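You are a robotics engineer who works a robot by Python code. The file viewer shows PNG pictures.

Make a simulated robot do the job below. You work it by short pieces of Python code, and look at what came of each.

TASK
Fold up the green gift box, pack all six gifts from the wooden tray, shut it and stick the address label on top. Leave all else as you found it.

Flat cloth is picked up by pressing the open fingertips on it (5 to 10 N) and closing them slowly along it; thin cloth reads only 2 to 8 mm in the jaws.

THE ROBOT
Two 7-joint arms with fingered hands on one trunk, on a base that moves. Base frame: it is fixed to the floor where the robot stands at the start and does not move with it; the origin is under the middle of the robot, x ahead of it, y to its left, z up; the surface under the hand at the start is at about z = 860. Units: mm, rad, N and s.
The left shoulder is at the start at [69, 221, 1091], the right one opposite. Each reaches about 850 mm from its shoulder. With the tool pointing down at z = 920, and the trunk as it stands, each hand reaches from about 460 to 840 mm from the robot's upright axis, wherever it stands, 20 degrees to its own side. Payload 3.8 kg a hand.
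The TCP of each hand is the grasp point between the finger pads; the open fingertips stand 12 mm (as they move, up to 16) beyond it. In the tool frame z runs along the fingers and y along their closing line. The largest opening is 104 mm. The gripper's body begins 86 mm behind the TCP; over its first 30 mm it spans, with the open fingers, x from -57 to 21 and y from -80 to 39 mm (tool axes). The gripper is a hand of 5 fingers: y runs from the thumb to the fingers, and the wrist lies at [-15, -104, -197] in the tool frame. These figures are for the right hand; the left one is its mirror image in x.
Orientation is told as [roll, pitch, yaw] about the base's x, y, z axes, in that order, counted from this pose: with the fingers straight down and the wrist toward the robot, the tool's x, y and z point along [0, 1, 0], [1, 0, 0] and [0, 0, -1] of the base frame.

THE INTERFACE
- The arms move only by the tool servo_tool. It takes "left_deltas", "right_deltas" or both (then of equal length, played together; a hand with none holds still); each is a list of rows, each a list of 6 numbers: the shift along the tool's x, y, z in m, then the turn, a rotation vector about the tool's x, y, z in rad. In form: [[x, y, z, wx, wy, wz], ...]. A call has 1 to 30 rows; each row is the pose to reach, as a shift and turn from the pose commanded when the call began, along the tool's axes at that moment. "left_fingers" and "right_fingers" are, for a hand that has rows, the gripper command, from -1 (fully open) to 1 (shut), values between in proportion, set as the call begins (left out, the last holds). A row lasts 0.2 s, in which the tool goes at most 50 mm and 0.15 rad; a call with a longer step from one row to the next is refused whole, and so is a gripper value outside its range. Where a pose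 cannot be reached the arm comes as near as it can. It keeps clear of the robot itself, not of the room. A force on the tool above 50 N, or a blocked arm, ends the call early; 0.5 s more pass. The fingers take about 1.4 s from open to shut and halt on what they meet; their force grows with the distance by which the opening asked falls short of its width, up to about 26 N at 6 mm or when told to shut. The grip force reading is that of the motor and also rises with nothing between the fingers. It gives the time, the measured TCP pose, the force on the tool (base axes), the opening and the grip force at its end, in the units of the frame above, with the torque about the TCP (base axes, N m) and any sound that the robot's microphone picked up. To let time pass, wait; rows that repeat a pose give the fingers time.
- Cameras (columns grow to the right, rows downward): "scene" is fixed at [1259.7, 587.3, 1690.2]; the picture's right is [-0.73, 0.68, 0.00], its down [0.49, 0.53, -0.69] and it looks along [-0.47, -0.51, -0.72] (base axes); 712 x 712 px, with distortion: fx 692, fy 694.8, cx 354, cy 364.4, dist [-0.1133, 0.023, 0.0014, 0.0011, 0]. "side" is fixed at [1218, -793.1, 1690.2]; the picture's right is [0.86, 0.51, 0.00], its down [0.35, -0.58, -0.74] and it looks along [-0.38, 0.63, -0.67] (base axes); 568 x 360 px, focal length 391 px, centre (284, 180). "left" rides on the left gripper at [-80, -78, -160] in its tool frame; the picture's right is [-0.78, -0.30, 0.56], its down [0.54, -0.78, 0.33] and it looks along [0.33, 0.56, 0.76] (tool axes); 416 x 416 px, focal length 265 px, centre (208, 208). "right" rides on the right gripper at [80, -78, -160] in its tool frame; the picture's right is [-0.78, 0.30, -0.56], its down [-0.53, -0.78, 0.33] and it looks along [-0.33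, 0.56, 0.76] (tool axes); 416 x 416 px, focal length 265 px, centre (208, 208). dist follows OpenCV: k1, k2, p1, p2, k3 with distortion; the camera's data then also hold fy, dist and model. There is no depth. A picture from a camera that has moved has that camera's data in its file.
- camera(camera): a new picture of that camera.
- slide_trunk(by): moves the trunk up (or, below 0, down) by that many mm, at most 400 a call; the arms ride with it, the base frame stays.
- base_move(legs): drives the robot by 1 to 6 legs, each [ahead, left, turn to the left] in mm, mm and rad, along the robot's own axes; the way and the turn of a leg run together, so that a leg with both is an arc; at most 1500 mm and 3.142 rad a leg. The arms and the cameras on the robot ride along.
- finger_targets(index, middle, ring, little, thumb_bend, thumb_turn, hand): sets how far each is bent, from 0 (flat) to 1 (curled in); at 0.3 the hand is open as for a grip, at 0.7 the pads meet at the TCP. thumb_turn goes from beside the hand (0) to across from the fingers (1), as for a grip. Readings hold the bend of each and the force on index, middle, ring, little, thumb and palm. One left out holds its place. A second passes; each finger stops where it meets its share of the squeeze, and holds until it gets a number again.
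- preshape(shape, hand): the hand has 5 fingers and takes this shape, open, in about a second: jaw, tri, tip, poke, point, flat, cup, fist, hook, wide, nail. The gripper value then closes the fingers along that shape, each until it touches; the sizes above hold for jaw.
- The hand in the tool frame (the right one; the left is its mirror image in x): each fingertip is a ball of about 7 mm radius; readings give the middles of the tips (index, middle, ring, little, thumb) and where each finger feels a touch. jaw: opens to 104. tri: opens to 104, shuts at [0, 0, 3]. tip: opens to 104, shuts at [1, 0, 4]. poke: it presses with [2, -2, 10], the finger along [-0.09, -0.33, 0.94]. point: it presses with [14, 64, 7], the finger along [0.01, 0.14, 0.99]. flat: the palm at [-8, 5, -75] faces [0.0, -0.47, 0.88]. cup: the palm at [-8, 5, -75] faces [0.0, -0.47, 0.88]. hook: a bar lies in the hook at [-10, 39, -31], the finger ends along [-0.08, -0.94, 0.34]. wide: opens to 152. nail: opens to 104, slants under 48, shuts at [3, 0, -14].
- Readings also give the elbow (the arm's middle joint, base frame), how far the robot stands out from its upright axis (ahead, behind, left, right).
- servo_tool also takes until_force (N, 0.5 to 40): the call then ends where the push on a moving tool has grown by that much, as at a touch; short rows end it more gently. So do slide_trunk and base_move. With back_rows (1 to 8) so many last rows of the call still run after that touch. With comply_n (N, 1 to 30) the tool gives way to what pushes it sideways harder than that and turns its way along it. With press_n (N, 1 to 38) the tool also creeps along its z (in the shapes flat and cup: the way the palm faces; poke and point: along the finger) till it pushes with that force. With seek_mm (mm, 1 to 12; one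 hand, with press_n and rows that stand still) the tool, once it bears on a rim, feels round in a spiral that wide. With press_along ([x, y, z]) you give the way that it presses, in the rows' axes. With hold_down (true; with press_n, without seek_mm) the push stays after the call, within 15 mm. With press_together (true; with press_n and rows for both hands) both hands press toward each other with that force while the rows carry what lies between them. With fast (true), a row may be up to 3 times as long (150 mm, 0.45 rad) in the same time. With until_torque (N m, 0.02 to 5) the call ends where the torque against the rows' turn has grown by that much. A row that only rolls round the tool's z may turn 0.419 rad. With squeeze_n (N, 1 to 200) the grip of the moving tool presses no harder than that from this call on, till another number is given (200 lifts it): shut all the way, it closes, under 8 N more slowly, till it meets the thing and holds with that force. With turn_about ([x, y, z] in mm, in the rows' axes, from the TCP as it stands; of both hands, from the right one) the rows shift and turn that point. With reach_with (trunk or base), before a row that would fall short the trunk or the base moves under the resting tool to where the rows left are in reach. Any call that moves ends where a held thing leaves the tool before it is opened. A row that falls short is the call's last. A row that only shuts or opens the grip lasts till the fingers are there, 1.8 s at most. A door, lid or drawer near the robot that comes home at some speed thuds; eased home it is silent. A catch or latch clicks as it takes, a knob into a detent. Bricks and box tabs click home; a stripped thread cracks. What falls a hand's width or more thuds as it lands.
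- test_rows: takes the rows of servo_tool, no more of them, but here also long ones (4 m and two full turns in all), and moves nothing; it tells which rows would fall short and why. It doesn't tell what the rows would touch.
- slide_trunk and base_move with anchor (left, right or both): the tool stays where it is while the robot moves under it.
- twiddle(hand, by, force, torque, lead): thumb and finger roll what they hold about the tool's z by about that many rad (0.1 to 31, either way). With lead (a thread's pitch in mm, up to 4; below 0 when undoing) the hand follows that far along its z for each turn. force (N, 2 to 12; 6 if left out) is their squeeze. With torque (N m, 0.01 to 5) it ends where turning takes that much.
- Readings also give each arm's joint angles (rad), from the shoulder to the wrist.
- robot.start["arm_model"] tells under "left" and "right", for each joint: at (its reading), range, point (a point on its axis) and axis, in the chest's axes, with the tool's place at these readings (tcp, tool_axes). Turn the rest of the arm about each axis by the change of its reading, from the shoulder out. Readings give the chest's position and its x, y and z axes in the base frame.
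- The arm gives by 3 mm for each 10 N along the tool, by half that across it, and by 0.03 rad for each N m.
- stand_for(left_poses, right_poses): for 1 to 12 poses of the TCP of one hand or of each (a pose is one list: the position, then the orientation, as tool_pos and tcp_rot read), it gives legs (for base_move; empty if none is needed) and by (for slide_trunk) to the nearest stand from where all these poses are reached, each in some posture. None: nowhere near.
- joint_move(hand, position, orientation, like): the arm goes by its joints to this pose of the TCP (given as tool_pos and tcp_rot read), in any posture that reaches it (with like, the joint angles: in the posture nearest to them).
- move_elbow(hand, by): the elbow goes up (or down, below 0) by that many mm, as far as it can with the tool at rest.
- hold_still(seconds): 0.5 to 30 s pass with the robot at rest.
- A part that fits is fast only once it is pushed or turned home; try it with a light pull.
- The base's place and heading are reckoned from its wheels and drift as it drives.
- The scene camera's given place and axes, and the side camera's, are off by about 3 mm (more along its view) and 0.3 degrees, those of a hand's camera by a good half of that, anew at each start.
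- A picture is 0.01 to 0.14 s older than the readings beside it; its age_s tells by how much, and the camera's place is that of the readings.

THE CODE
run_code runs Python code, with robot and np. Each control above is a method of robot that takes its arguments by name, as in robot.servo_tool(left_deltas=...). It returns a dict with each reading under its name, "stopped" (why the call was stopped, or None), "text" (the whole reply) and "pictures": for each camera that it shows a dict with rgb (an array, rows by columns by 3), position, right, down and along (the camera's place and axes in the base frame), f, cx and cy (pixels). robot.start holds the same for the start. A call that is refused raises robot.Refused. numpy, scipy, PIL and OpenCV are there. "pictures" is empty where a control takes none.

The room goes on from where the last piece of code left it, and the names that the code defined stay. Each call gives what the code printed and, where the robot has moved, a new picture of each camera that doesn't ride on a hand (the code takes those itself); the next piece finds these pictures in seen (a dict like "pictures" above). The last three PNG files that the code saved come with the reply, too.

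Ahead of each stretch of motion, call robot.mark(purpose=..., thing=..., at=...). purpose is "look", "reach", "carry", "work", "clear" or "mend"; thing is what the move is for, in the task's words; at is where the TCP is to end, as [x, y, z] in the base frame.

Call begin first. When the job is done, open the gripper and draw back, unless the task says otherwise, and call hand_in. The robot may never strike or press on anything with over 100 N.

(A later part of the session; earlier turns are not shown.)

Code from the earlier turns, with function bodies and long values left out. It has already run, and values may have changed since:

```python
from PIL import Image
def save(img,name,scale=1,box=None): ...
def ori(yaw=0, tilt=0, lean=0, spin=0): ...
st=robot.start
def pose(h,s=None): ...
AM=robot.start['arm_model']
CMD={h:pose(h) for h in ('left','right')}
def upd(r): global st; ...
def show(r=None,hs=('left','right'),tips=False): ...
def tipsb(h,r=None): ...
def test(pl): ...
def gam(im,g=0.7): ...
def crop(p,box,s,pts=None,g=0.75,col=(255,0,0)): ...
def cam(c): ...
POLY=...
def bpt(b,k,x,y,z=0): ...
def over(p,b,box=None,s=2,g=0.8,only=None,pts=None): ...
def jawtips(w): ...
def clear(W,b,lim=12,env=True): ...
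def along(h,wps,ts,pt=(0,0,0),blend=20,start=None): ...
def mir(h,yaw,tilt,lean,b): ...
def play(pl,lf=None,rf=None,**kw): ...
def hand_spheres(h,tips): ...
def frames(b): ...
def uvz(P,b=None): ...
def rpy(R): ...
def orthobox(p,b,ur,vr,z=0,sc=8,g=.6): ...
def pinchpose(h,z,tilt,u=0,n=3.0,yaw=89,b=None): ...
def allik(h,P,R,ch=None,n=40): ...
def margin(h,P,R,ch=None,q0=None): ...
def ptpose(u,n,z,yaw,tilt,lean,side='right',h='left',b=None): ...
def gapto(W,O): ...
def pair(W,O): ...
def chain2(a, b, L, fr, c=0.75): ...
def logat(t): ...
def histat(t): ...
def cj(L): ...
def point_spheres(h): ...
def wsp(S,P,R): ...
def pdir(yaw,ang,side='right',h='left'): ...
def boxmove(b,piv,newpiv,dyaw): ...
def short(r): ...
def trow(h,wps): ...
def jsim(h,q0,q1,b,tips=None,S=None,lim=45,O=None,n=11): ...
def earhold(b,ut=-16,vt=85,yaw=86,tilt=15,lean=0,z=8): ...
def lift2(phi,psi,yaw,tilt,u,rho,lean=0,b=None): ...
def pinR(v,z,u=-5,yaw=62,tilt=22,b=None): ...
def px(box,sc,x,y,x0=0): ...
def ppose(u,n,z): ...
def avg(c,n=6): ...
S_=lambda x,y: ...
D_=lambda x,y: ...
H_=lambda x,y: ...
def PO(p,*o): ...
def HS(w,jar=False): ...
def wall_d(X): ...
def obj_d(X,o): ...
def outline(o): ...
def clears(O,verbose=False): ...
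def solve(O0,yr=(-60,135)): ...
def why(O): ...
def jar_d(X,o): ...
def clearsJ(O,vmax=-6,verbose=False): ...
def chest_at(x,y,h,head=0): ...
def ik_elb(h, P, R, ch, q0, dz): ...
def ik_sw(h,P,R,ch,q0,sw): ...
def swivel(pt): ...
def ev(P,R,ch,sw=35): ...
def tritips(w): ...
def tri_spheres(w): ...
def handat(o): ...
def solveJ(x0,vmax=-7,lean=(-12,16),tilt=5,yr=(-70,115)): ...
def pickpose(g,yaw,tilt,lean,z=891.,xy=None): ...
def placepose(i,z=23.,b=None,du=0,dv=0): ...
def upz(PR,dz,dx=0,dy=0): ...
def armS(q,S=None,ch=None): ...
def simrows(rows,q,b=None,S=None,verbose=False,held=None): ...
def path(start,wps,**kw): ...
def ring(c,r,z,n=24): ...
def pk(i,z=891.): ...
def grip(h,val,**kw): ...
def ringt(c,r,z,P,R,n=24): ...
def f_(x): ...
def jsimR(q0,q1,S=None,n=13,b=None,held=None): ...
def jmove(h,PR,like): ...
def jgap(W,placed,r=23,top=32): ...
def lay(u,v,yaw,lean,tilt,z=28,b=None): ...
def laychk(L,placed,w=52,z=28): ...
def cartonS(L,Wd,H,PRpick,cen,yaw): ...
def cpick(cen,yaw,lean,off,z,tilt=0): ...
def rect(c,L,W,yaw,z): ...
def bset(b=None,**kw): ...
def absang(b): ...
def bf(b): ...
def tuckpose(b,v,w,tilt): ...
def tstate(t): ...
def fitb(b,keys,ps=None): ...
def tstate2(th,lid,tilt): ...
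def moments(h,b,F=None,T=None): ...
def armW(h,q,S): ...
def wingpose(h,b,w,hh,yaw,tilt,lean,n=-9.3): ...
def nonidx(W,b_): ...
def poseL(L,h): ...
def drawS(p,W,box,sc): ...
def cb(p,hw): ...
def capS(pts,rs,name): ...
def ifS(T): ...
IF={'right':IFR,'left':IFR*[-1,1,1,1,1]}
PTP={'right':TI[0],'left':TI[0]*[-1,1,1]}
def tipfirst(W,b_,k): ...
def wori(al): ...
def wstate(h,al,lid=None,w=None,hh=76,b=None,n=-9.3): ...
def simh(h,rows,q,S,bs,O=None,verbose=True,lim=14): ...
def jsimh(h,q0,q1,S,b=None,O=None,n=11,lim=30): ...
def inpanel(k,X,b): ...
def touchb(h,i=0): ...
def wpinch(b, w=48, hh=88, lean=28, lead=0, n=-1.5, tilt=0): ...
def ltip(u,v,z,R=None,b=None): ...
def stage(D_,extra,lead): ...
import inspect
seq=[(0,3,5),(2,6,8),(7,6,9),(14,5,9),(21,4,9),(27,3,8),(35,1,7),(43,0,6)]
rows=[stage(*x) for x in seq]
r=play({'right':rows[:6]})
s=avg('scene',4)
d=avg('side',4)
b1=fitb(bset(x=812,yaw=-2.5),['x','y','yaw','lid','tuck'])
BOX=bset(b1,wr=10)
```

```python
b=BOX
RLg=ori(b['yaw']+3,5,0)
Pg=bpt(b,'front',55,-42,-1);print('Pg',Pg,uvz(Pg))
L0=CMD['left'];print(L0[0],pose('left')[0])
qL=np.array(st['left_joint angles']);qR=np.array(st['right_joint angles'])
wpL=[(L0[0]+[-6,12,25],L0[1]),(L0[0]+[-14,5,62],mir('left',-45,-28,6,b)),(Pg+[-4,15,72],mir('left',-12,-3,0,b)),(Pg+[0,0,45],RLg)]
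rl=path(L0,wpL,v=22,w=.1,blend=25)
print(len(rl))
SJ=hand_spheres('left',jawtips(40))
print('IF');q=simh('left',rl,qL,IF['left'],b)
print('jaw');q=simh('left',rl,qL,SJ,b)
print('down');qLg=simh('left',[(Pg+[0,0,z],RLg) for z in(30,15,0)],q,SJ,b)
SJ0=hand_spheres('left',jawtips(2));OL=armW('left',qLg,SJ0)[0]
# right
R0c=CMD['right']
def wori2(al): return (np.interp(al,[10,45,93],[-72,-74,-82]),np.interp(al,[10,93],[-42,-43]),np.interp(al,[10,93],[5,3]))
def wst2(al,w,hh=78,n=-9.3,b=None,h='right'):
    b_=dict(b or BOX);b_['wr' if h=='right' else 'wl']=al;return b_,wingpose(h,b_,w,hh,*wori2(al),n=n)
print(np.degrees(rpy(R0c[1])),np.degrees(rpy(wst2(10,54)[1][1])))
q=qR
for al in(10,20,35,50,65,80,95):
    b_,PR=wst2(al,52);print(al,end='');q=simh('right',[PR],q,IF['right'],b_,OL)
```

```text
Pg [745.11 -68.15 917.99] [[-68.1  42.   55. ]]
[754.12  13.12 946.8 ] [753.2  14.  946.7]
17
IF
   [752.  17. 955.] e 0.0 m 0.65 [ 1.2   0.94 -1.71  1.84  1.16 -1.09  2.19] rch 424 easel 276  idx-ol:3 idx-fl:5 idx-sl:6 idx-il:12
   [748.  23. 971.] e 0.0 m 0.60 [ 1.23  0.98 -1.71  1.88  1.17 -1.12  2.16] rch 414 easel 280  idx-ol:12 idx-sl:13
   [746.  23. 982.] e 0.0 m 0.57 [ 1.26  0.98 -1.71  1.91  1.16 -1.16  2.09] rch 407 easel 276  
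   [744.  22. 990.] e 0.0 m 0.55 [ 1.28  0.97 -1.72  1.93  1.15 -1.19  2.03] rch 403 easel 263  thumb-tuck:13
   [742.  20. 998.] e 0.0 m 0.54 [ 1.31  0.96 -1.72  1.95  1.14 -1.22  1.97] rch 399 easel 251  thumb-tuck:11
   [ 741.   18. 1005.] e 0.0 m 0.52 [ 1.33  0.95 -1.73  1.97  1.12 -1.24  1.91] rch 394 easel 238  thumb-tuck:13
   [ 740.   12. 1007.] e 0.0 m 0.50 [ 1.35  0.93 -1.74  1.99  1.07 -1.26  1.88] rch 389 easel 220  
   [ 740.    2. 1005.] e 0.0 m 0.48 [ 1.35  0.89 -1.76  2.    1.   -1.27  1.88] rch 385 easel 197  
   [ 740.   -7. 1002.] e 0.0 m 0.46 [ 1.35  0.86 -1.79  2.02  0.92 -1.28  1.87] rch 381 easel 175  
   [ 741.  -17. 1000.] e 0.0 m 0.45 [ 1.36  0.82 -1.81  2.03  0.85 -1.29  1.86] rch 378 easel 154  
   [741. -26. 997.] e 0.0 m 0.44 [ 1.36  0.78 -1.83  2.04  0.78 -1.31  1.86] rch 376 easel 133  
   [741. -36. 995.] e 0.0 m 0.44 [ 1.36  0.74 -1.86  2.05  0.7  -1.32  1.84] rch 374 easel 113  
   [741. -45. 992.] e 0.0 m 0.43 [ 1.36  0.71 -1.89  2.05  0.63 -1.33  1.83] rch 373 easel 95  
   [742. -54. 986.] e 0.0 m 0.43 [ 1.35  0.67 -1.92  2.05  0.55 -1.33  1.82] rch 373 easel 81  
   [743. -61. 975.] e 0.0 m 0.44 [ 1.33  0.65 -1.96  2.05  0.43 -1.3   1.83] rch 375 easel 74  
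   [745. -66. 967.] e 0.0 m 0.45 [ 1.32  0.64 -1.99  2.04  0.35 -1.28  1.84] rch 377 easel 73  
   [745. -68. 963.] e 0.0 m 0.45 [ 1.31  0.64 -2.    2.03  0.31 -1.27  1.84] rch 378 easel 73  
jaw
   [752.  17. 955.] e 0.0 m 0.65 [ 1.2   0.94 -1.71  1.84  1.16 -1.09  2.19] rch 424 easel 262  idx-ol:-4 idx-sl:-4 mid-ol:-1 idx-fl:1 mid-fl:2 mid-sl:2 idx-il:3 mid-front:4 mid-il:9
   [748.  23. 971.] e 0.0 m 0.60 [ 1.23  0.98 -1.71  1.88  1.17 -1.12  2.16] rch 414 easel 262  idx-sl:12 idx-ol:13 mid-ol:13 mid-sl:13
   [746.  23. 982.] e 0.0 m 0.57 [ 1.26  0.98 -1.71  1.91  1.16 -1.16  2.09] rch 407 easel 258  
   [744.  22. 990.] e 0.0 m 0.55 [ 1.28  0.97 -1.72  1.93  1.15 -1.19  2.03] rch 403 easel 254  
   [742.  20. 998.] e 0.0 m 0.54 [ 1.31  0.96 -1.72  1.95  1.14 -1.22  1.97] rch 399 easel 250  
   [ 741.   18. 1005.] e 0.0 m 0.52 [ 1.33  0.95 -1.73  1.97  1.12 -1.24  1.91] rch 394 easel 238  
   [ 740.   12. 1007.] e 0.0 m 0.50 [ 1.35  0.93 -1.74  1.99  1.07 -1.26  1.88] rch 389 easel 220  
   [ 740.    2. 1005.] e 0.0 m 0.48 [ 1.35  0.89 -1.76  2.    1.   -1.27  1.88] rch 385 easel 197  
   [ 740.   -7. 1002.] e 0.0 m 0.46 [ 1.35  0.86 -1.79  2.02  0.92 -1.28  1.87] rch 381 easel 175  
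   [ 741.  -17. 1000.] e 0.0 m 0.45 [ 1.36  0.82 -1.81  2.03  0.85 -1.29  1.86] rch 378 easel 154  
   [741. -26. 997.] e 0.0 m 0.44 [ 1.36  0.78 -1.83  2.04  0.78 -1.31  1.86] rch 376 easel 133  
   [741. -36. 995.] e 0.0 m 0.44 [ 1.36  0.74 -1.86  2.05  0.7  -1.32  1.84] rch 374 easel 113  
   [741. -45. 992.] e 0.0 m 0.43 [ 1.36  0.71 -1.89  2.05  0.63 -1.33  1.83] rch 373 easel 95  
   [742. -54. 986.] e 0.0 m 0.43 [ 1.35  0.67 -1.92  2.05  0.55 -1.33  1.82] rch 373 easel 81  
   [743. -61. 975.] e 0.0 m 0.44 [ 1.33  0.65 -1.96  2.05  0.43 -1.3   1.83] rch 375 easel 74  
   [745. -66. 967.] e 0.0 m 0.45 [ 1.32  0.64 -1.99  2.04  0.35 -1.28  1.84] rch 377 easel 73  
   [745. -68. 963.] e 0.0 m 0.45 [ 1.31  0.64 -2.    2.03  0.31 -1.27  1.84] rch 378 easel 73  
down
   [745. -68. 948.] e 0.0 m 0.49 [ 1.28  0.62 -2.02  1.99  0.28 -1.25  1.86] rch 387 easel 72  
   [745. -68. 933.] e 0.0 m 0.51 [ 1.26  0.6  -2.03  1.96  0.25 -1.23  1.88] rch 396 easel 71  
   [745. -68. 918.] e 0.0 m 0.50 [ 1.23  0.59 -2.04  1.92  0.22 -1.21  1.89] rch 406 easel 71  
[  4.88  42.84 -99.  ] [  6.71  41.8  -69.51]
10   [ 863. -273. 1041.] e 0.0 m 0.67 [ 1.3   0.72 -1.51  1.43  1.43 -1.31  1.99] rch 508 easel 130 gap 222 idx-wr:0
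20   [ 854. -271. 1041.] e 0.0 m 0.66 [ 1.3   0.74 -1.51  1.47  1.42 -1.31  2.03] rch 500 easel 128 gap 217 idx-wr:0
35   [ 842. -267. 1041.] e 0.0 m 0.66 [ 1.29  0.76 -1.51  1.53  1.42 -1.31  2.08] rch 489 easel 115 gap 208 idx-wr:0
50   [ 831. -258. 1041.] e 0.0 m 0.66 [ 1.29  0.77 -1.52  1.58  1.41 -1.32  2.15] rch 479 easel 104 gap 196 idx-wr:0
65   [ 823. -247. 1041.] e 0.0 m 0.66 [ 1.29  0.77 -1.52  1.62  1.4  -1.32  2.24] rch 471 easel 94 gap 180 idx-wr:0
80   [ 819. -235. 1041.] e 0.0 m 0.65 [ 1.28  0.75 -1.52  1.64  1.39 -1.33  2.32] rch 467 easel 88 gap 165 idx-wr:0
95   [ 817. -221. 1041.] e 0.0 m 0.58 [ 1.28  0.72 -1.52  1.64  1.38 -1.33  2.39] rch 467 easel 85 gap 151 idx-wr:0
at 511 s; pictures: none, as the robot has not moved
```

```python
b=BOX
Pg=bpt(b,'front',55,-37,-1)
wpL=[(L0[0]+[-6,12,25],L0[1]),(L0[0]+[-16,3,58],mir('left',-45,-28,6,b)),(Pg+[-2,10,62],mir('left',-10,-2,0,b)),(Pg+[0,0,32],RLg),(Pg,RLg)]
dirw=frames(b)['wr'][:3,0];print(dirw)
wpR=[(R0c[0]+dirw*22,R0c[1]),wingpose('right',b,32,80,-86,-42.5,5,n=-20),wst2(10,53,n=-11)[1]]
rl=path(L0,wpL,v=24,w=.11,blend=25);n=len(rl);print(n)
ts=np.clip(np.arange(1,n+1)/12,0,1);ts=ts*ts*(3-2*ts)
rr=along('right',wpR,ts,blend=12)
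q=simh('right',rr[:13],qR,IF['right'],b)
print(clear(armW('right',qR,IF['right'])[0],b))
q=simh('left',rl[-8:],qLg,hand_spheres('left',jawtips(32)),b)
test({'left':rl,'right':rr});
```

```text
[-0.21 -0.98 -0.  ]
17
   [ 907. -217. 1044.] e 0.0 m 0.43 [ 1.32  0.51 -1.5   1.26  1.38 -1.33  2.54] rch 536 easel 126  ring-wr:-1 mid-wr:1 palm-tuck:13
   [ 906. -225. 1044.] e 0.0 m 0.44 [ 1.31  0.53 -1.5   1.28  1.38 -1.33  2.54] rch 533 easel 127  ring-wr:-1 mid-wr:1
   [ 901. -237. 1044.] e 0.0 m 0.47 [ 1.31  0.57 -1.5   1.31  1.39 -1.32  2.5 ] rch 528 easel 129  ring-wr:3 mid-wr:4
   [ 897. -241. 1044.] e 0.0 m 0.53 [ 1.31  0.59 -1.5   1.33  1.39 -1.32  2.44] rch 524 easel 130  mid-wr:7 ring-wr:8
   [ 891. -245. 1044.] e 0.0 m 0.60 [ 1.31  0.62 -1.5   1.35  1.39 -1.32  2.37] rch 521 easel 132  mid-wr:11
   [ 886. -250. 1043.] e 0.0 m 0.67 [ 1.31  0.64 -1.51  1.38  1.4  -1.31  2.3 ] rch 517 easel 132  idx-wr:12
   [ 881. -256. 1043.] e 0.0 m 0.67 [ 1.31  0.66 -1.51  1.39  1.4  -1.31  2.23] rch 514 easel 131  idx-wr:10
   [ 876. -261. 1042.] e 0.0 m 0.67 [ 1.31  0.68 -1.51  1.4   1.41 -1.31  2.15] rch 513 easel 131  idx-wr:7
   [ 871. -266. 1042.] e 0.0 m 0.67 [ 1.3   0.69 -1.51  1.41  1.42 -1.31  2.09] rch 511 easel 131  idx-wr:5
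   [ 867. -270. 1041.] e 0.0 m 0.67 [ 1.3   0.71 -1.51  1.41  1.43 -1.31  2.04] rch 510 easel 130  idx-wr:4
   [ 865. -273. 1041.] e 0.0 m 0.67 [ 1.3   0.71 -1.51  1.42  1.43 -1.31  2.  ] rch 510 easel 130  idx-wr:2
   [ 864. -274. 1041.] e 0.0 m 0.67 [ 1.3   0.72 -1.51  1.42  1.43 -1.31  1.99] rch 509 easel 130  idx-wr:2
   [ 864. -274. 1041.] e 0.0 m 0.67 [ 1.3   0.72 -1.51  1.42  1.43 -1.31  1.99] rch 509 easel 130  idx-wr:2
mid-wr:0 ring-wr:0 palm-tuck:11
   [741. -29. 991.] e 0.0 m 0.46 [ 1.34  0.78 -1.83  2.02  0.77 -1.29  1.86] rch 380 easel 131  
   [742. -40. 987.] e 0.0 m 0.46 [ 1.34  0.73 -1.86  2.03  0.69 -1.3   1.85] rch 379 easel 109  
   [742. -51. 984.] e 0.0 m 0.46 [ 1.34  0.69 -1.89  2.03  0.62 -1.31  1.84] rch 379 easel 89  
   [743. -62. 978.] e 0.0 m 0.46 [ 1.34  0.65 -1.93  2.02  0.53 -1.31  1.83] rch 380 easel 73  
   [744. -69. 963.] e 0.0 m 0.47 [ 1.31  0.62 -1.97  2.01  0.39 -1.28  1.84] rch 383 easel 67  
   [745. -73. 941.] e 0.0 m 0.52 [ 1.27  0.6  -2.02  1.97  0.28 -1.25  1.87] rch 394 easel 66  
   [745. -73. 925.] e 0.0 m 0.51 [ 1.24  0.58 -2.03  1.93  0.24 -1.23  1.89] rch 403 easel 66  
   [745. -73. 918.] e 0.0 m 0.50 [ 1.23  0.57 -2.04  1.91  0.23 -1.22  1.9 ] rch 408 easel 66  
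17 rows: every row is in reach
left fingertips at the last pose, as now bent (base frame): [[781.0, -74.0, 919.0], [838.0, -61.0, 936.0], [834.0, -41.0, 944.0], [812.0, -22.0, 954.0], [710.0, -182.0, 995.0]]
right fingertips at the last pose, as now bent (base frame): [[879.0, -299.0, 1013.0], [878.0, -350.0, 985.0], [858.0, -359.0, 991.0], [837.0, -357.0, 1012.0], [969.0, -277.0, 1129.0]]
at 511 s; pictures: scene, side
```

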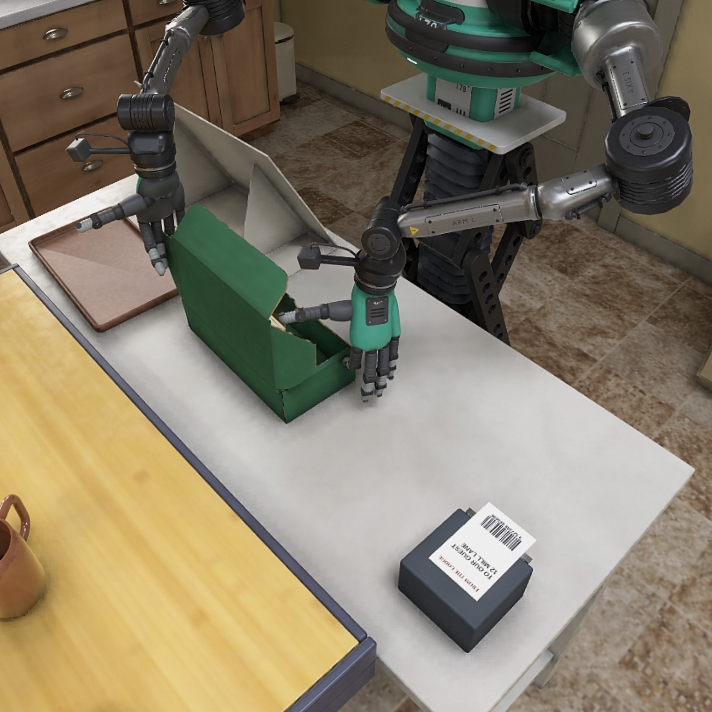

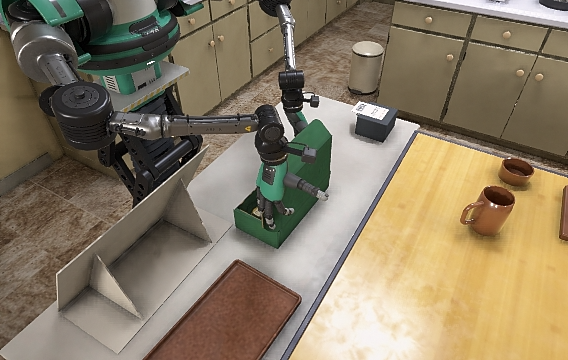

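```python
rl=path(L0,wpL,v=22,w=.1,blend=25);n=len(rl)
ts=np.clip(np.arange(1,n+1)/13,0,1);ts=ts*ts*(3-2*ts)
rr=along('right',wpR,ts,blend=12)
robot.mark(purpose='mend',thing='green gift box: hold the front wall, finger behind the right wing',at=[float(x) for x in Pg])
r=play({'left':rl,'right':rr},lf=0.36);show(r,tips=True)
s=avg('scene',3);d=avg('side',3)
b1=fitb(BOX,['x','y','yaw','lid']);print(uvz(tipsb('left'),b1), inpanel('wr',tipsb('right')[0],b1))
Image.fromarray(over(s,bf(b1),box=(90,130,400,440),s=3)).save('a.png')
Image.fromarray(over(d,bf(b1),box=(200,80,420,280),s=4)).save('b.png')
save(gam(cam('left')['rgb'],.75),'c.png',2)
```

```text
t 514.8 stopped None | sound []
  left pos [744.8, -74.0, 917.0] rot [0.003, -0.083, 0.012] F [0.3, -0.4, -0.6] w 34.9 ff [0.0, 0.0, 0.0, 0.1, 0.1, 0.1] q [ 1.23  0.57 -2.04  1.91  0.23 -1.22  1.9 ] elb [ 591.  225. 1270.]
    bend [0.57, 0.57, 0.57, 0.57, 0.56, 1.0] tips(base) [[767.7, -80.1, 915.0], [769.3, -62.5, 914.6], [768.7, -46.0, 918.9], [769.6, -32.1, 931.7], [721.1, -74.3, 913.1]]
  right pos [862.7, -273.9, 1040.8] rot [0.111, 0.731, -1.219] F [0.5, 0.0, 0.0] w 134.3 ff [0.4, 0.1, 0.1, 0.0, 0.0, 0.0] q [ 1.31  0.72 -1.52  1.42  1.44 -1.31  1.99] elb [ 583. -522. 1308.]
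    bend [0.44, 0.08, 0.04, 0.07, 0.29, 0.01] tips(base) [[878.8, -299.5, 1011.6], [878.2, -351.0, 984.6], [858.7, -359.7, 989.1], [837.3, -358.1, 1011.3], [969.2, -277.8, 1127.9]]
{'x': 805.9, 'y': -113.4, 'yaw': -3.2, 'lid': 1.2} 1683
[[-43.   30.7  52. ]
 [-42.3  48.4  51.6]
 [-43.9  64.8  55.9]
 [-43.8  78.7  68.7]
 [-89.8  34.   50.1]] [ 52.4  77.9 -11.2]
at 515 s; pictures: scene, side, a.png, b.png, c.png
```

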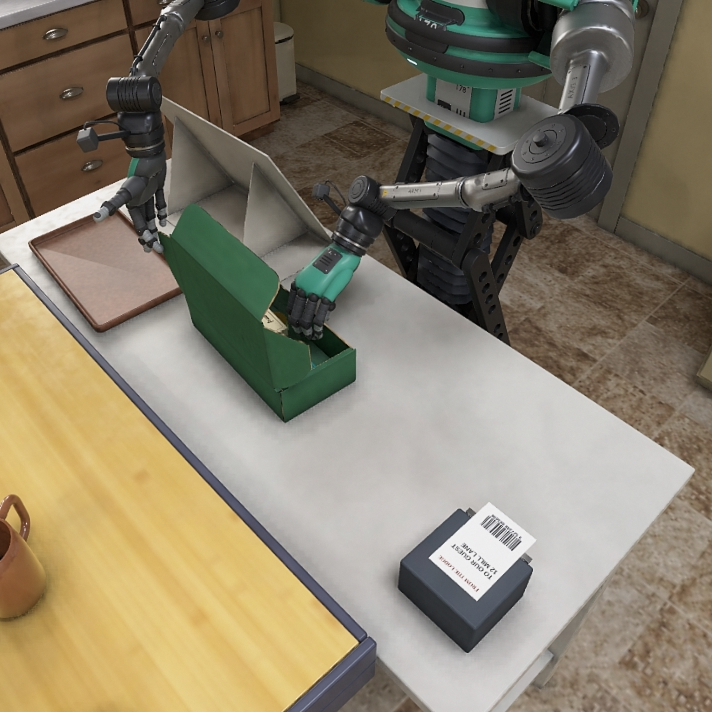

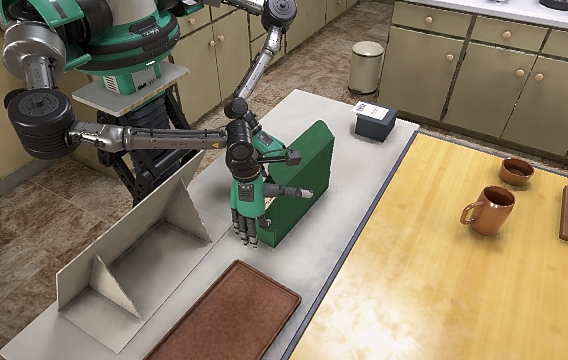

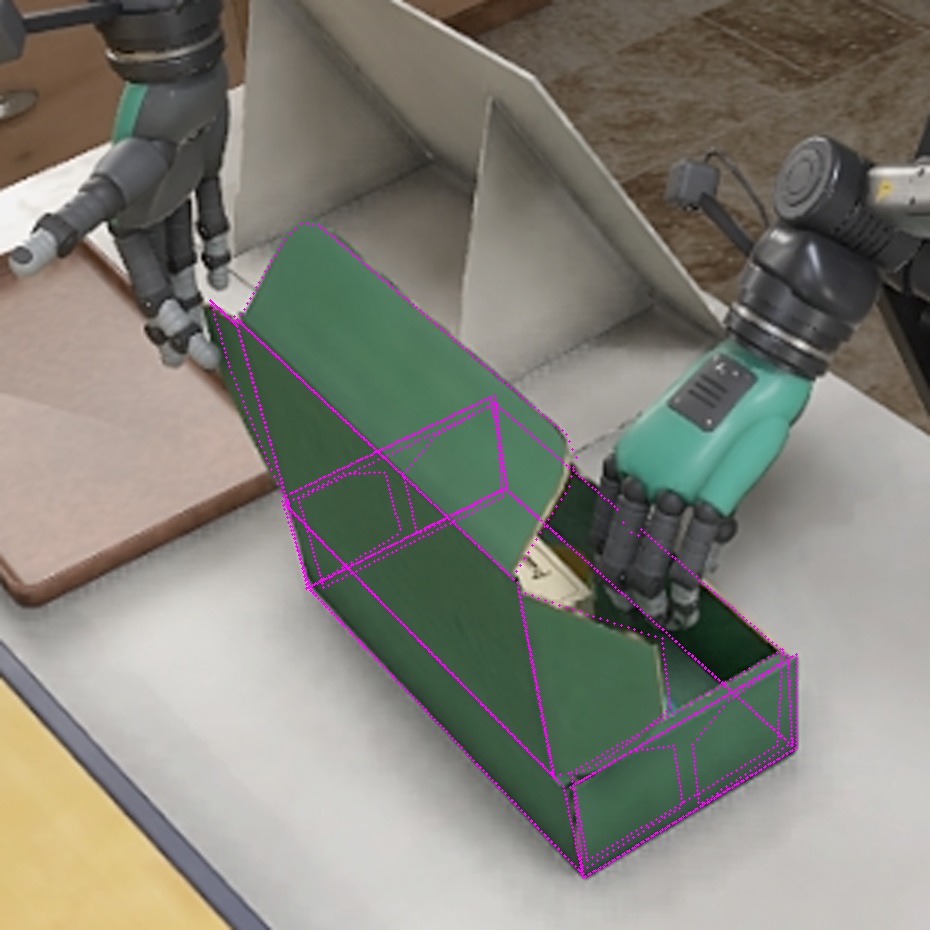

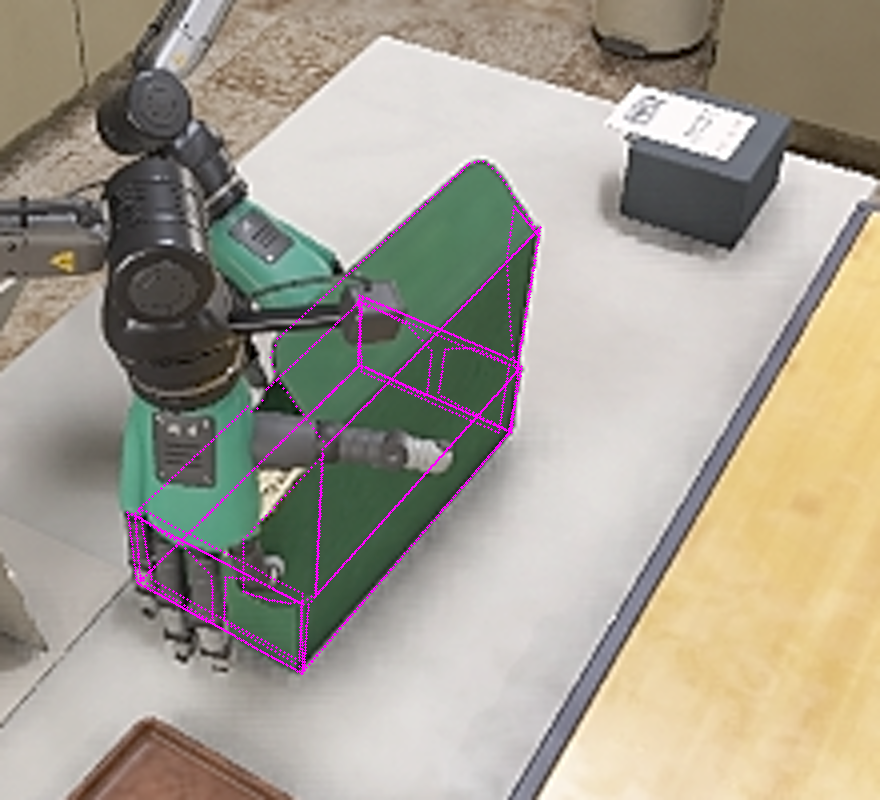

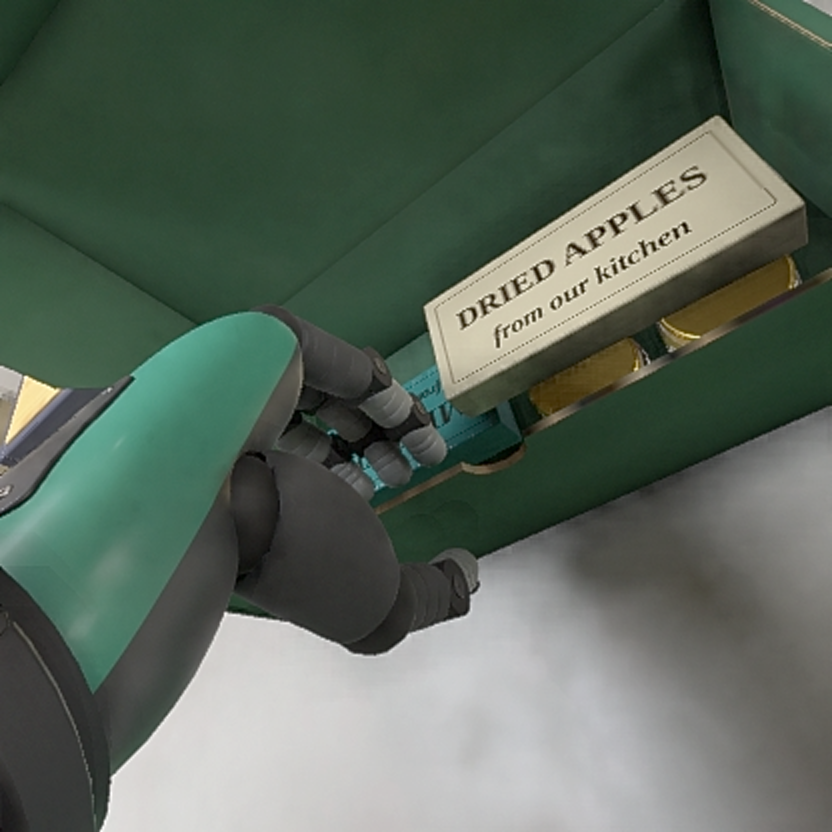

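```python
BOX=bset(b1,wr=9)
robot.mark(purpose='mend',thing='green gift box: pinch the front wall and shift it clear of the easel foot',at=[float(x) for x in Pg+[9,20,0]])
r=grip('left',1,squeeze_n=200);show(r)
pl={'left':[upz(CMD['left'],0,9*t,20*t) for t in(.15,.5,.85,1)],'right':[upz(CMD['right'],0,14*t,20*t) for t in(.15,.5,.85,1)]}
r=play(pl);show(r,tips=True)
s=avg('scene',3);d=avg('side',3)
b1=fitb(bset(x=819,y=-94,yaw=-1),['x','y','yaw','lid']);print(uvz(tipsb('left'),b1), inpanel('wr',tipsb('right')[0],b1))
Image.fromarray(over(s,bf(b1),box=(90,130,400,440),s=3)).save('a.png')
```

```text
t 517.1 stopped None | sound []
  left pos [744.8, -73.5, 916.9] rot [0.001, -0.083, 0.01] F [-0.7, 0.3, 0.3] w 0.3 ff [12.1, 5.7, 2.0, 1.3, 22.2, 0.0] q [ 1.23  0.57 -2.04  1.91  0.23 -1.21  1.89] elb [ 591.  225. 1270.]
  right pos [862.9, -273.9, 1040.8] rot [0.111, 0.731, -1.219] F [0.9, -0.3, -0.7] w 133.3 ff [0.8, 0.1, 0.0, 0.1, 0.0, 0.0] q [ 1.31  0.72 -1.52  1.42  1.44 -1.31  1.99] elb [ 583. -522. 1308.]
t 518.4 stopped None | sound []
  left pos [753.8, -53.1, 917.3] rot [0.001, -0.083, 0.009] F [-0.5, 0.1, -1.1] w 0.3 ff [12.3, 6.8, 2.1, 1.4, 22.9, 0.0] q [ 1.26  0.62 -2.06  1.91  0.24 -1.16  1.88] elb [ 589.  238. 1280.]
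    bend [0.71, 0.71, 0.7, 0.7, 0.67, 1.0] tips(base) [[756.0, -59.5, 913.2], [757.5, -40.9, 914.4], [760.7, -25.6, 918.6], [760.2, -10.4, 931.0], [745.5, -53.5, 914.3]]
  right pos [877.5, -253.5, 1041.4] rot [0.108, 0.732, -1.222] F [0.6, -0.1, 0.0] w 134.0 ff [0.1, 0.0, 0.1, 0.1, 0.1, 0.1] q [ 1.32  0.64 -1.51  1.34  1.44 -1.32  1.99] elb [ 596. -504. 1305.]
    bend [0.45, 0.08, 0.04, 0.07, 0.29, 0.01] tips(base) [[892.0, -276.7, 1012.6], [892.8, -330.6, 985.1], [873.3, -339.3, 989.7], [851.9, -337.7, 1012.0], [984.2, -257.5, 1128.2]]
{'x': 813.0, 'y': -93.7, 'yaw': -3.9, 'lid': -0.3} 1759
[[-62.2  29.9  50.2]
 [-61.9  48.5  51.4]
 [-59.8  63.9  55.6]
 [-61.3  79.2  68. ]
 [-73.   35.1  51.3]] [ 47.3  79.6 -15.5]
at 518 s; pictures: scene, side, a.png
```

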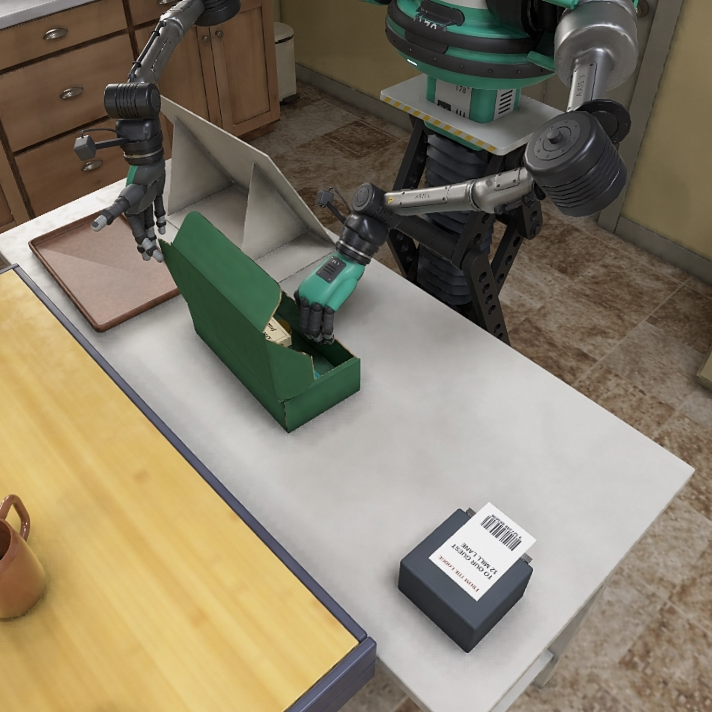

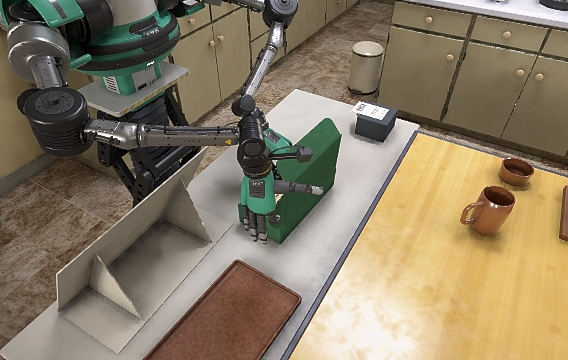

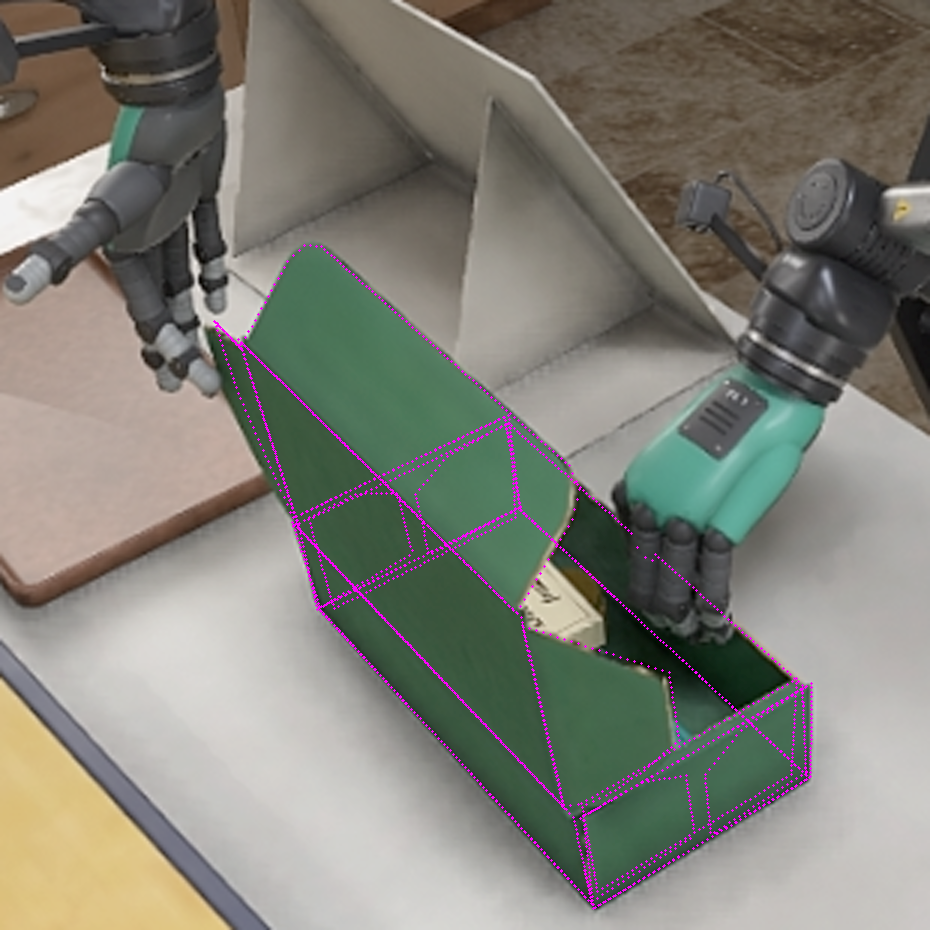

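```python
BOX=bset(b1,wr=5);b=BOX
als=[8,14,21,29,37,45,53]
rr=[wst2(al,53,b=b)[1] for al in als]
OL=armW('left',np.array(st['left_joint angles']),SJ0)[0]
print(CMD['right'][0]);q=simh('right',rr,np.array(st['right_joint angles']),IF['right'],[bset(wr=a) for a in als],OL)
robot.mark(purpose='work',thing='green gift box: right lid wing',at=[float(x) for x in rr[-1][0]])
r=upd(robot.servo_tool(left_deltas=[[0,0,0,0,0,0]]*3,press_n=14,hold_down=True));show(r);print(r['text'][:400])
if r['left_ft_force'][2]>7:
    r=play({'right':rr});show(r,tips=True)
s=avg('scene',3);d=avg('side',3)
b1=fitb(BOX,['x','y','yaw','lid']);print(inpanel('wr',tipsb('right')[0],bset(b1,wr=50)))
Image.fromarray(over(s,bf(bset(b1,wr=45)),box=(90,130,400,440),s=3)).save('a.png')
Image.fromarray(over(d,bf(bset(b1,wr=45)),box=(200,80,420,280),s=4)).save('b.png')
save(gam(cam('left')['rgb'],.75),'c.png',2)
```

```text
[ 878.19 -253.86 1040.79]
   [ 871. -257. 1040.] e 0.0 m 0.66 [ 1.31  0.67 -1.51  1.39  1.42 -1.31  2.05] rch 514 easel 130 gap 221 idx-wr:0
   [ 865. -256. 1041.] e 0.0 m 0.66 [ 1.31  0.68 -1.51  1.42  1.42 -1.32  2.06] rch 509 easel 130 gap 218 idx-wr:0
   [ 859. -255. 1041.] e 0.0 m 0.66 [ 1.31  0.7  -1.52  1.46  1.42 -1.32  2.09] rch 503 easel 129 gap 214 idx-wr:0
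   [ 852. -252. 1042.] e 0.0 m 0.66 [ 1.31  0.71 -1.52  1.49  1.42 -1.32  2.12] rch 497 easel 124 gap 209 idx-wr:0
   [ 846. -249. 1043.] e 0.0 m 0.65 [ 1.31  0.72 -1.52  1.52  1.41 -1.32  2.15] rch 491 easel 118 gap 203 idx-wr:0
   [ 840. -244. 1043.] e 0.0 m 0.65 [ 1.3   0.72 -1.52  1.55  1.41 -1.33  2.18] rch 486 easel 112 gap 196 idx-wr:0
   [ 835. -239. 1044.] e 0.0 m 0.65 [ 1.3   0.72 -1.52  1.57  1.4  -1.33  2.23] rch 481 easel 106 gap 187 idx-wr:0
t 519.1 stopped None | sound []
  left pos [753.9, -53.3, 916.3] rot [-0.001, -0.09, 0.011] F [-2.8, 2.8, 14.4] w 0.3 ff [13.5, 7.4, 1.6, 1.9, 27.6, 0.1] q [ 1.25  0.62 -2.05  1.9   0.22 -1.16  1.88] elb [ 583.  238. 1276.]
  right pos [875.6, -253.9, 1042.4] rot [0.112, 0.729, -1.219] F [0.5, 0.0, 0.6] w 134.0 ff [0.0, 0.0, 0.0, 0.0, 0.0, 0.0] q [ 1.32  0.64 -1.51  1.34  1.44 -1.32  1.99] elb [ 596. -504. 1305.]
t: 519.1
left_tool_pos: [753.9, -53.3, 916.3]
left_tcp_rot: [-0.001, -0.09, 0.011]
left_ft_force: [-2.8, 2.8, 14.4]
left_mean force: [-2.49, 1.82, 8.14]
left_still pressing with: 14
left_ft_torque: [0.01, 0.08, -0.14]
left_grip_width: 0.3
left_grip_force: 26.3
left_shape: jaw
left_bend: [0.71, 0.71, 0.71, 0.7, 0.67, 1.0]
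left_finger forces: [13.5, 7.4, 1.6, 1.9, 27.6, 0.1]
left_fingertips: [[-6.4,
t 521.0 stopped None | sound []
  left pos [754.1, -53.5, 916.2] rot [0.001, -0.087, 0.011] F [-3.6, 3.3, 13.2] w 0.3 ff [13.3, 7.0, 1.6, 1.7, 27.9, 0.1] q [ 1.25  0.62 -2.05  1.9   0.22 -1.16  1.88] elb [ 587.  238. 1273.]
    bend [0.71, 0.71, 0.71, 0.71, 0.67, 1.0] tips(base) [[756.3, -59.9, 912.1], [757.8, -41.3, 913.3], [759.8, -26.3, 917.0], [760.9, -11.6, 929.9], [745.8, -53.2, 913.6]]
  right pos [832.0, -241.6, 1044.6] rot [0.098, 0.735, -1.322] F [1.5, -2.3, 0.2] w 133.3 ff [2.8, 0.0, 0.0, 0.0, 0.0, 0.0] q [ 1.32  0.73 -1.54  1.58  1.41 -1.32  2.24] elb [ 581. -527. 1309.]
    bend [0.47, 0.08, 0.04, 0.07, 0.29, 0.02] tips(base) [[843.2, -263.0, 1017.5], [839.6, -319.7, 988.2], [819.4, -326.6, 992.9], [798.4, -323.0, 1015.4], [938.6, -255.6, 1130.6]]
{'x': 812.5, 'y': -93.3, 'yaw': -4.5, 'lid': 13.5} 1587
[ 39.6  88.  -17.2]
at 521 s; pictures: scene, side, a.png, b.png, c.png
```

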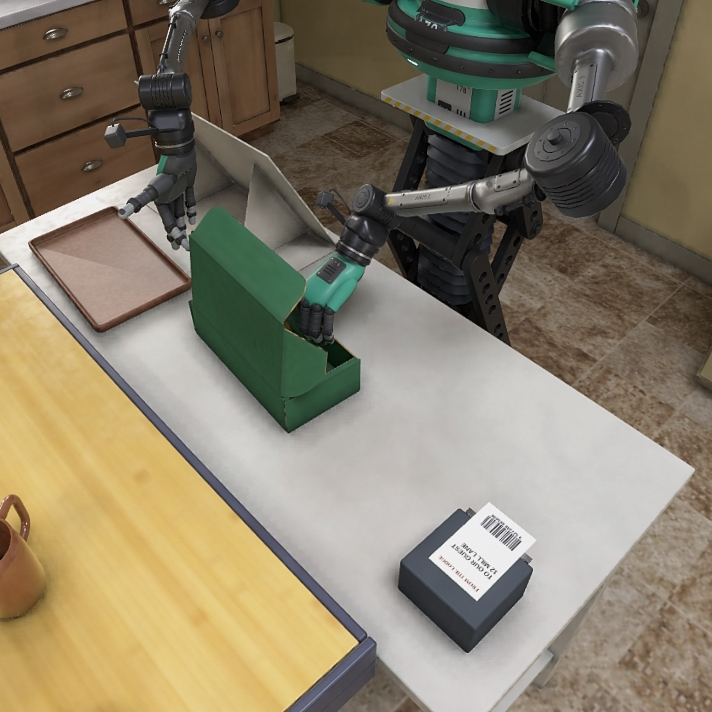

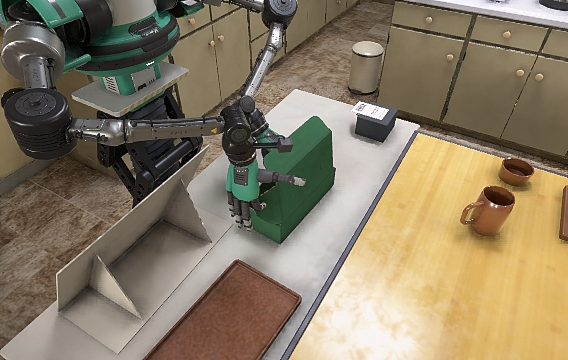

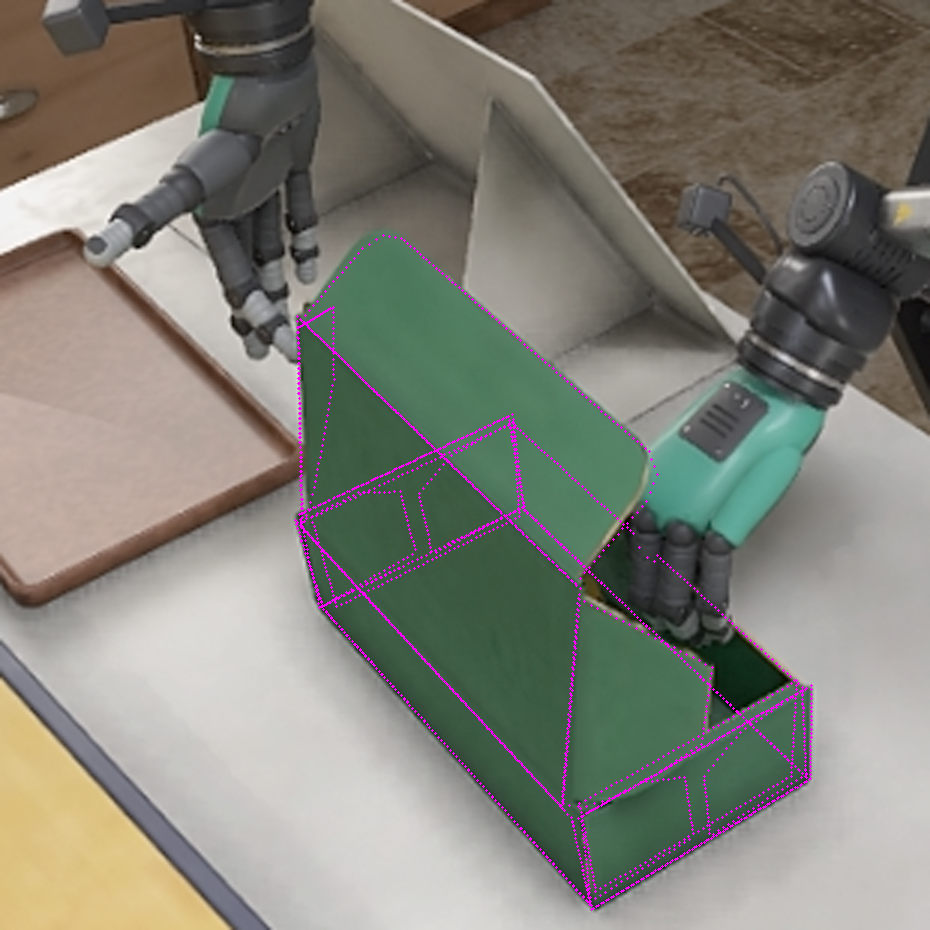

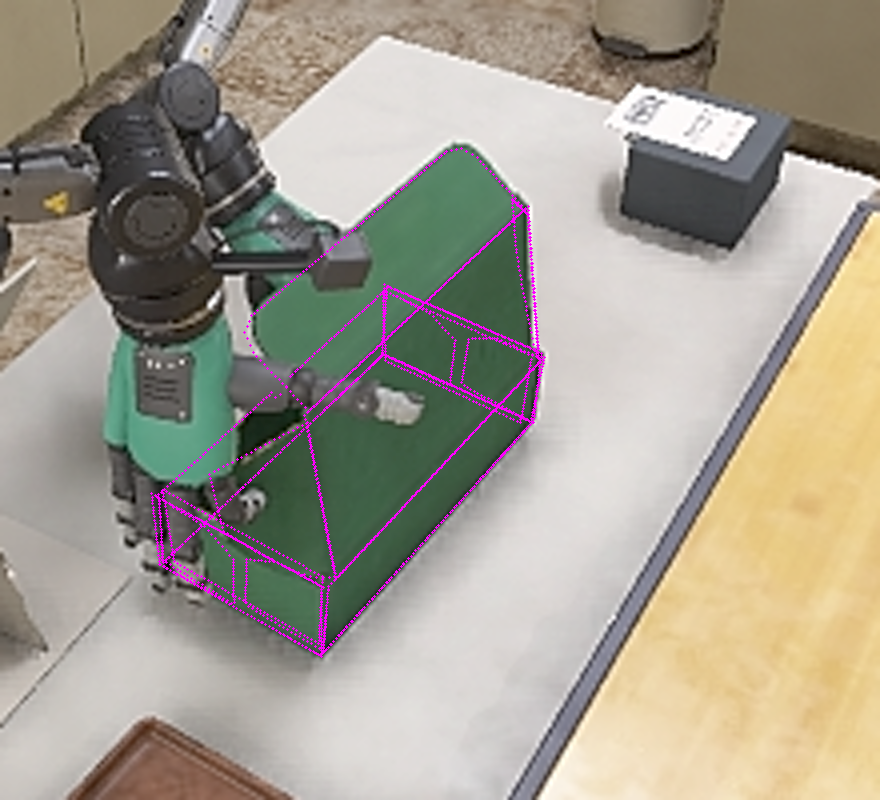

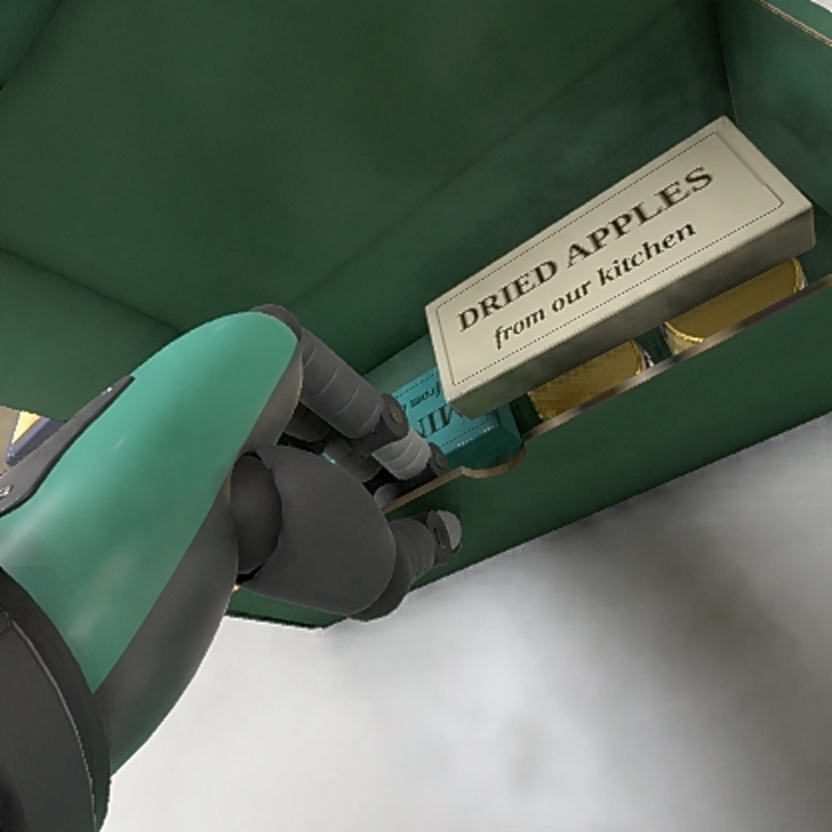

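```python
BOX=bset(b1,wr=39);b=BOX
seq=[(48,12.5,43),(58,11,45),(68,9,46),(78,7,46),(87,5,46),(94,4,45),(97,4,45)]
bs=[bset(wr=a,lid=l) for a,l,w in seq]
rr=[wst2(a,w,hh=88,b=bb,n=-6.5)[1] for (a,l,w),bb in zip(seq,bs)]
print(CMD['right'][0]);q=simh('right',rr,np.array(st['right_joint angles']),IF['right'],bs,OL)
```

```text
[ 835.13 -238.99 1043.7 ]
   [ 824. -232. 1046.] e 0.0 m 0.66 [ 1.32  0.73 -1.55  1.61  1.41 -1.32  2.26] rch 472 easel 94 gap 176 idx-wr:-3
   [ 820. -228. 1046.] e 0.0 m 0.65 [ 1.32  0.73 -1.55  1.63  1.4  -1.32  2.31] rch 469 easel 89 gap 168 idx-wr:-3
   [ 819. -221. 1047.] e 0.0 m 0.61 [ 1.32  0.72 -1.55  1.64  1.4  -1.33  2.36] rch 468 easel 87 gap 161 idx-wr:-3
   [ 820. -213. 1049.] e 0.0 m 0.57 [ 1.32  0.7  -1.55  1.63  1.4  -1.33  2.4 ] rch 469 easel 86 gap 153 idx-wr:-3
   [ 822. -206. 1051.] e 0.0 m 0.54 [ 1.32  0.68 -1.54  1.62  1.4  -1.34  2.44] rch 471 easel 87 gap 148 idx-wr:-3
   [ 825. -201. 1052.] e 0.0 m 0.51 [ 1.33  0.66 -1.54  1.6   1.4  -1.34  2.46] rch 474 easel 89 gap 144 idx-wr:-3
   [ 825. -198. 1052.] e 0.0 m 0.51 [ 1.33  0.65 -1.54  1.6   1.4  -1.34  2.46] rch 475 easel 89 gap 142 idx-wr:-3
at 521 s; pictures: none, as the robot has not moved
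```

```python
robot.mark(purpose='work',thing='green gift box: right lid wing',at=[float(x) for x in rr[-1][0]])
r=play({'right':rr});show(r,tips=True);print(st['right_touch'],st['right_fingertips'][0])
s=avg('scene',3);d=avg('side',3)
b1=fitb(bset(lid=5,wr=92),['x','y','yaw','lid']);print(inpanel('wr',tipsb('right')[0],b1))
Image.fromarray(over(s,bf(b1),box=(90,130,400,440),s=3)).save('a.png')
Image.fromarray(over(d,bf(b1),box=(200,80,420,280),s=4)).save('b.png')
save(gam(cam('left')['rgb'],.75),'c.png',2)
```

```text
t 522.9 stopped None | sound []
  left pos [754.3, -53.5, 916.3] rot [0.001, -0.087, 0.013] F [-3.5, 3.5, 13.0] w 0.3 ff [13.2, 7.1, 1.7, 1.5, 27.8, 0.0] q [ 1.25  0.62 -2.05  1.9   0.23 -1.16  1.88] elb [ 586.  236. 1274.]
    bend [0.71, 0.71, 0.71, 0.7, 0.67, 1.0] tips(base) [[756.6, -59.9, 912.2], [758.0, -41.2, 913.4], [759.9, -26.3, 917.1], [761.7, -10.1, 929.3], [745.3, -53.8, 913.7]]
  right pos [823.4, -198.2, 1050.9] rot [0.064, 0.747, -1.47] F [0.5, -2.4, -1.6] w 136.3 ff [2.0, 0.0, 0.0, 0.0, 0.0, 0.0] q [ 1.32  0.65 -1.53  1.61  1.39 -1.35  2.47] elb [ 594. -509. 1306.]
    bend [0.47, 0.08, 0.04, 0.07, 0.29, 0.02] tips(base) [[826.5, -222.1, 1023.5], [819.7, -276.2, 993.8], [799.0, -280.5, 999.1], [779.2, -274.5, 1022.1], [929.6, -226.2, 1133.9]]
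[[2.0, 33.2, 6.7], None, None, None, None] [0.4, 36.3, 3.8]
{'x': 812.7, 'y': -93.5, 'yaw': -4.5, 'lid': 10.0} 1420
[44.  94.8 -0.6]
at 523 s; pictures: scene, side, a.png, b.png, c.png
```

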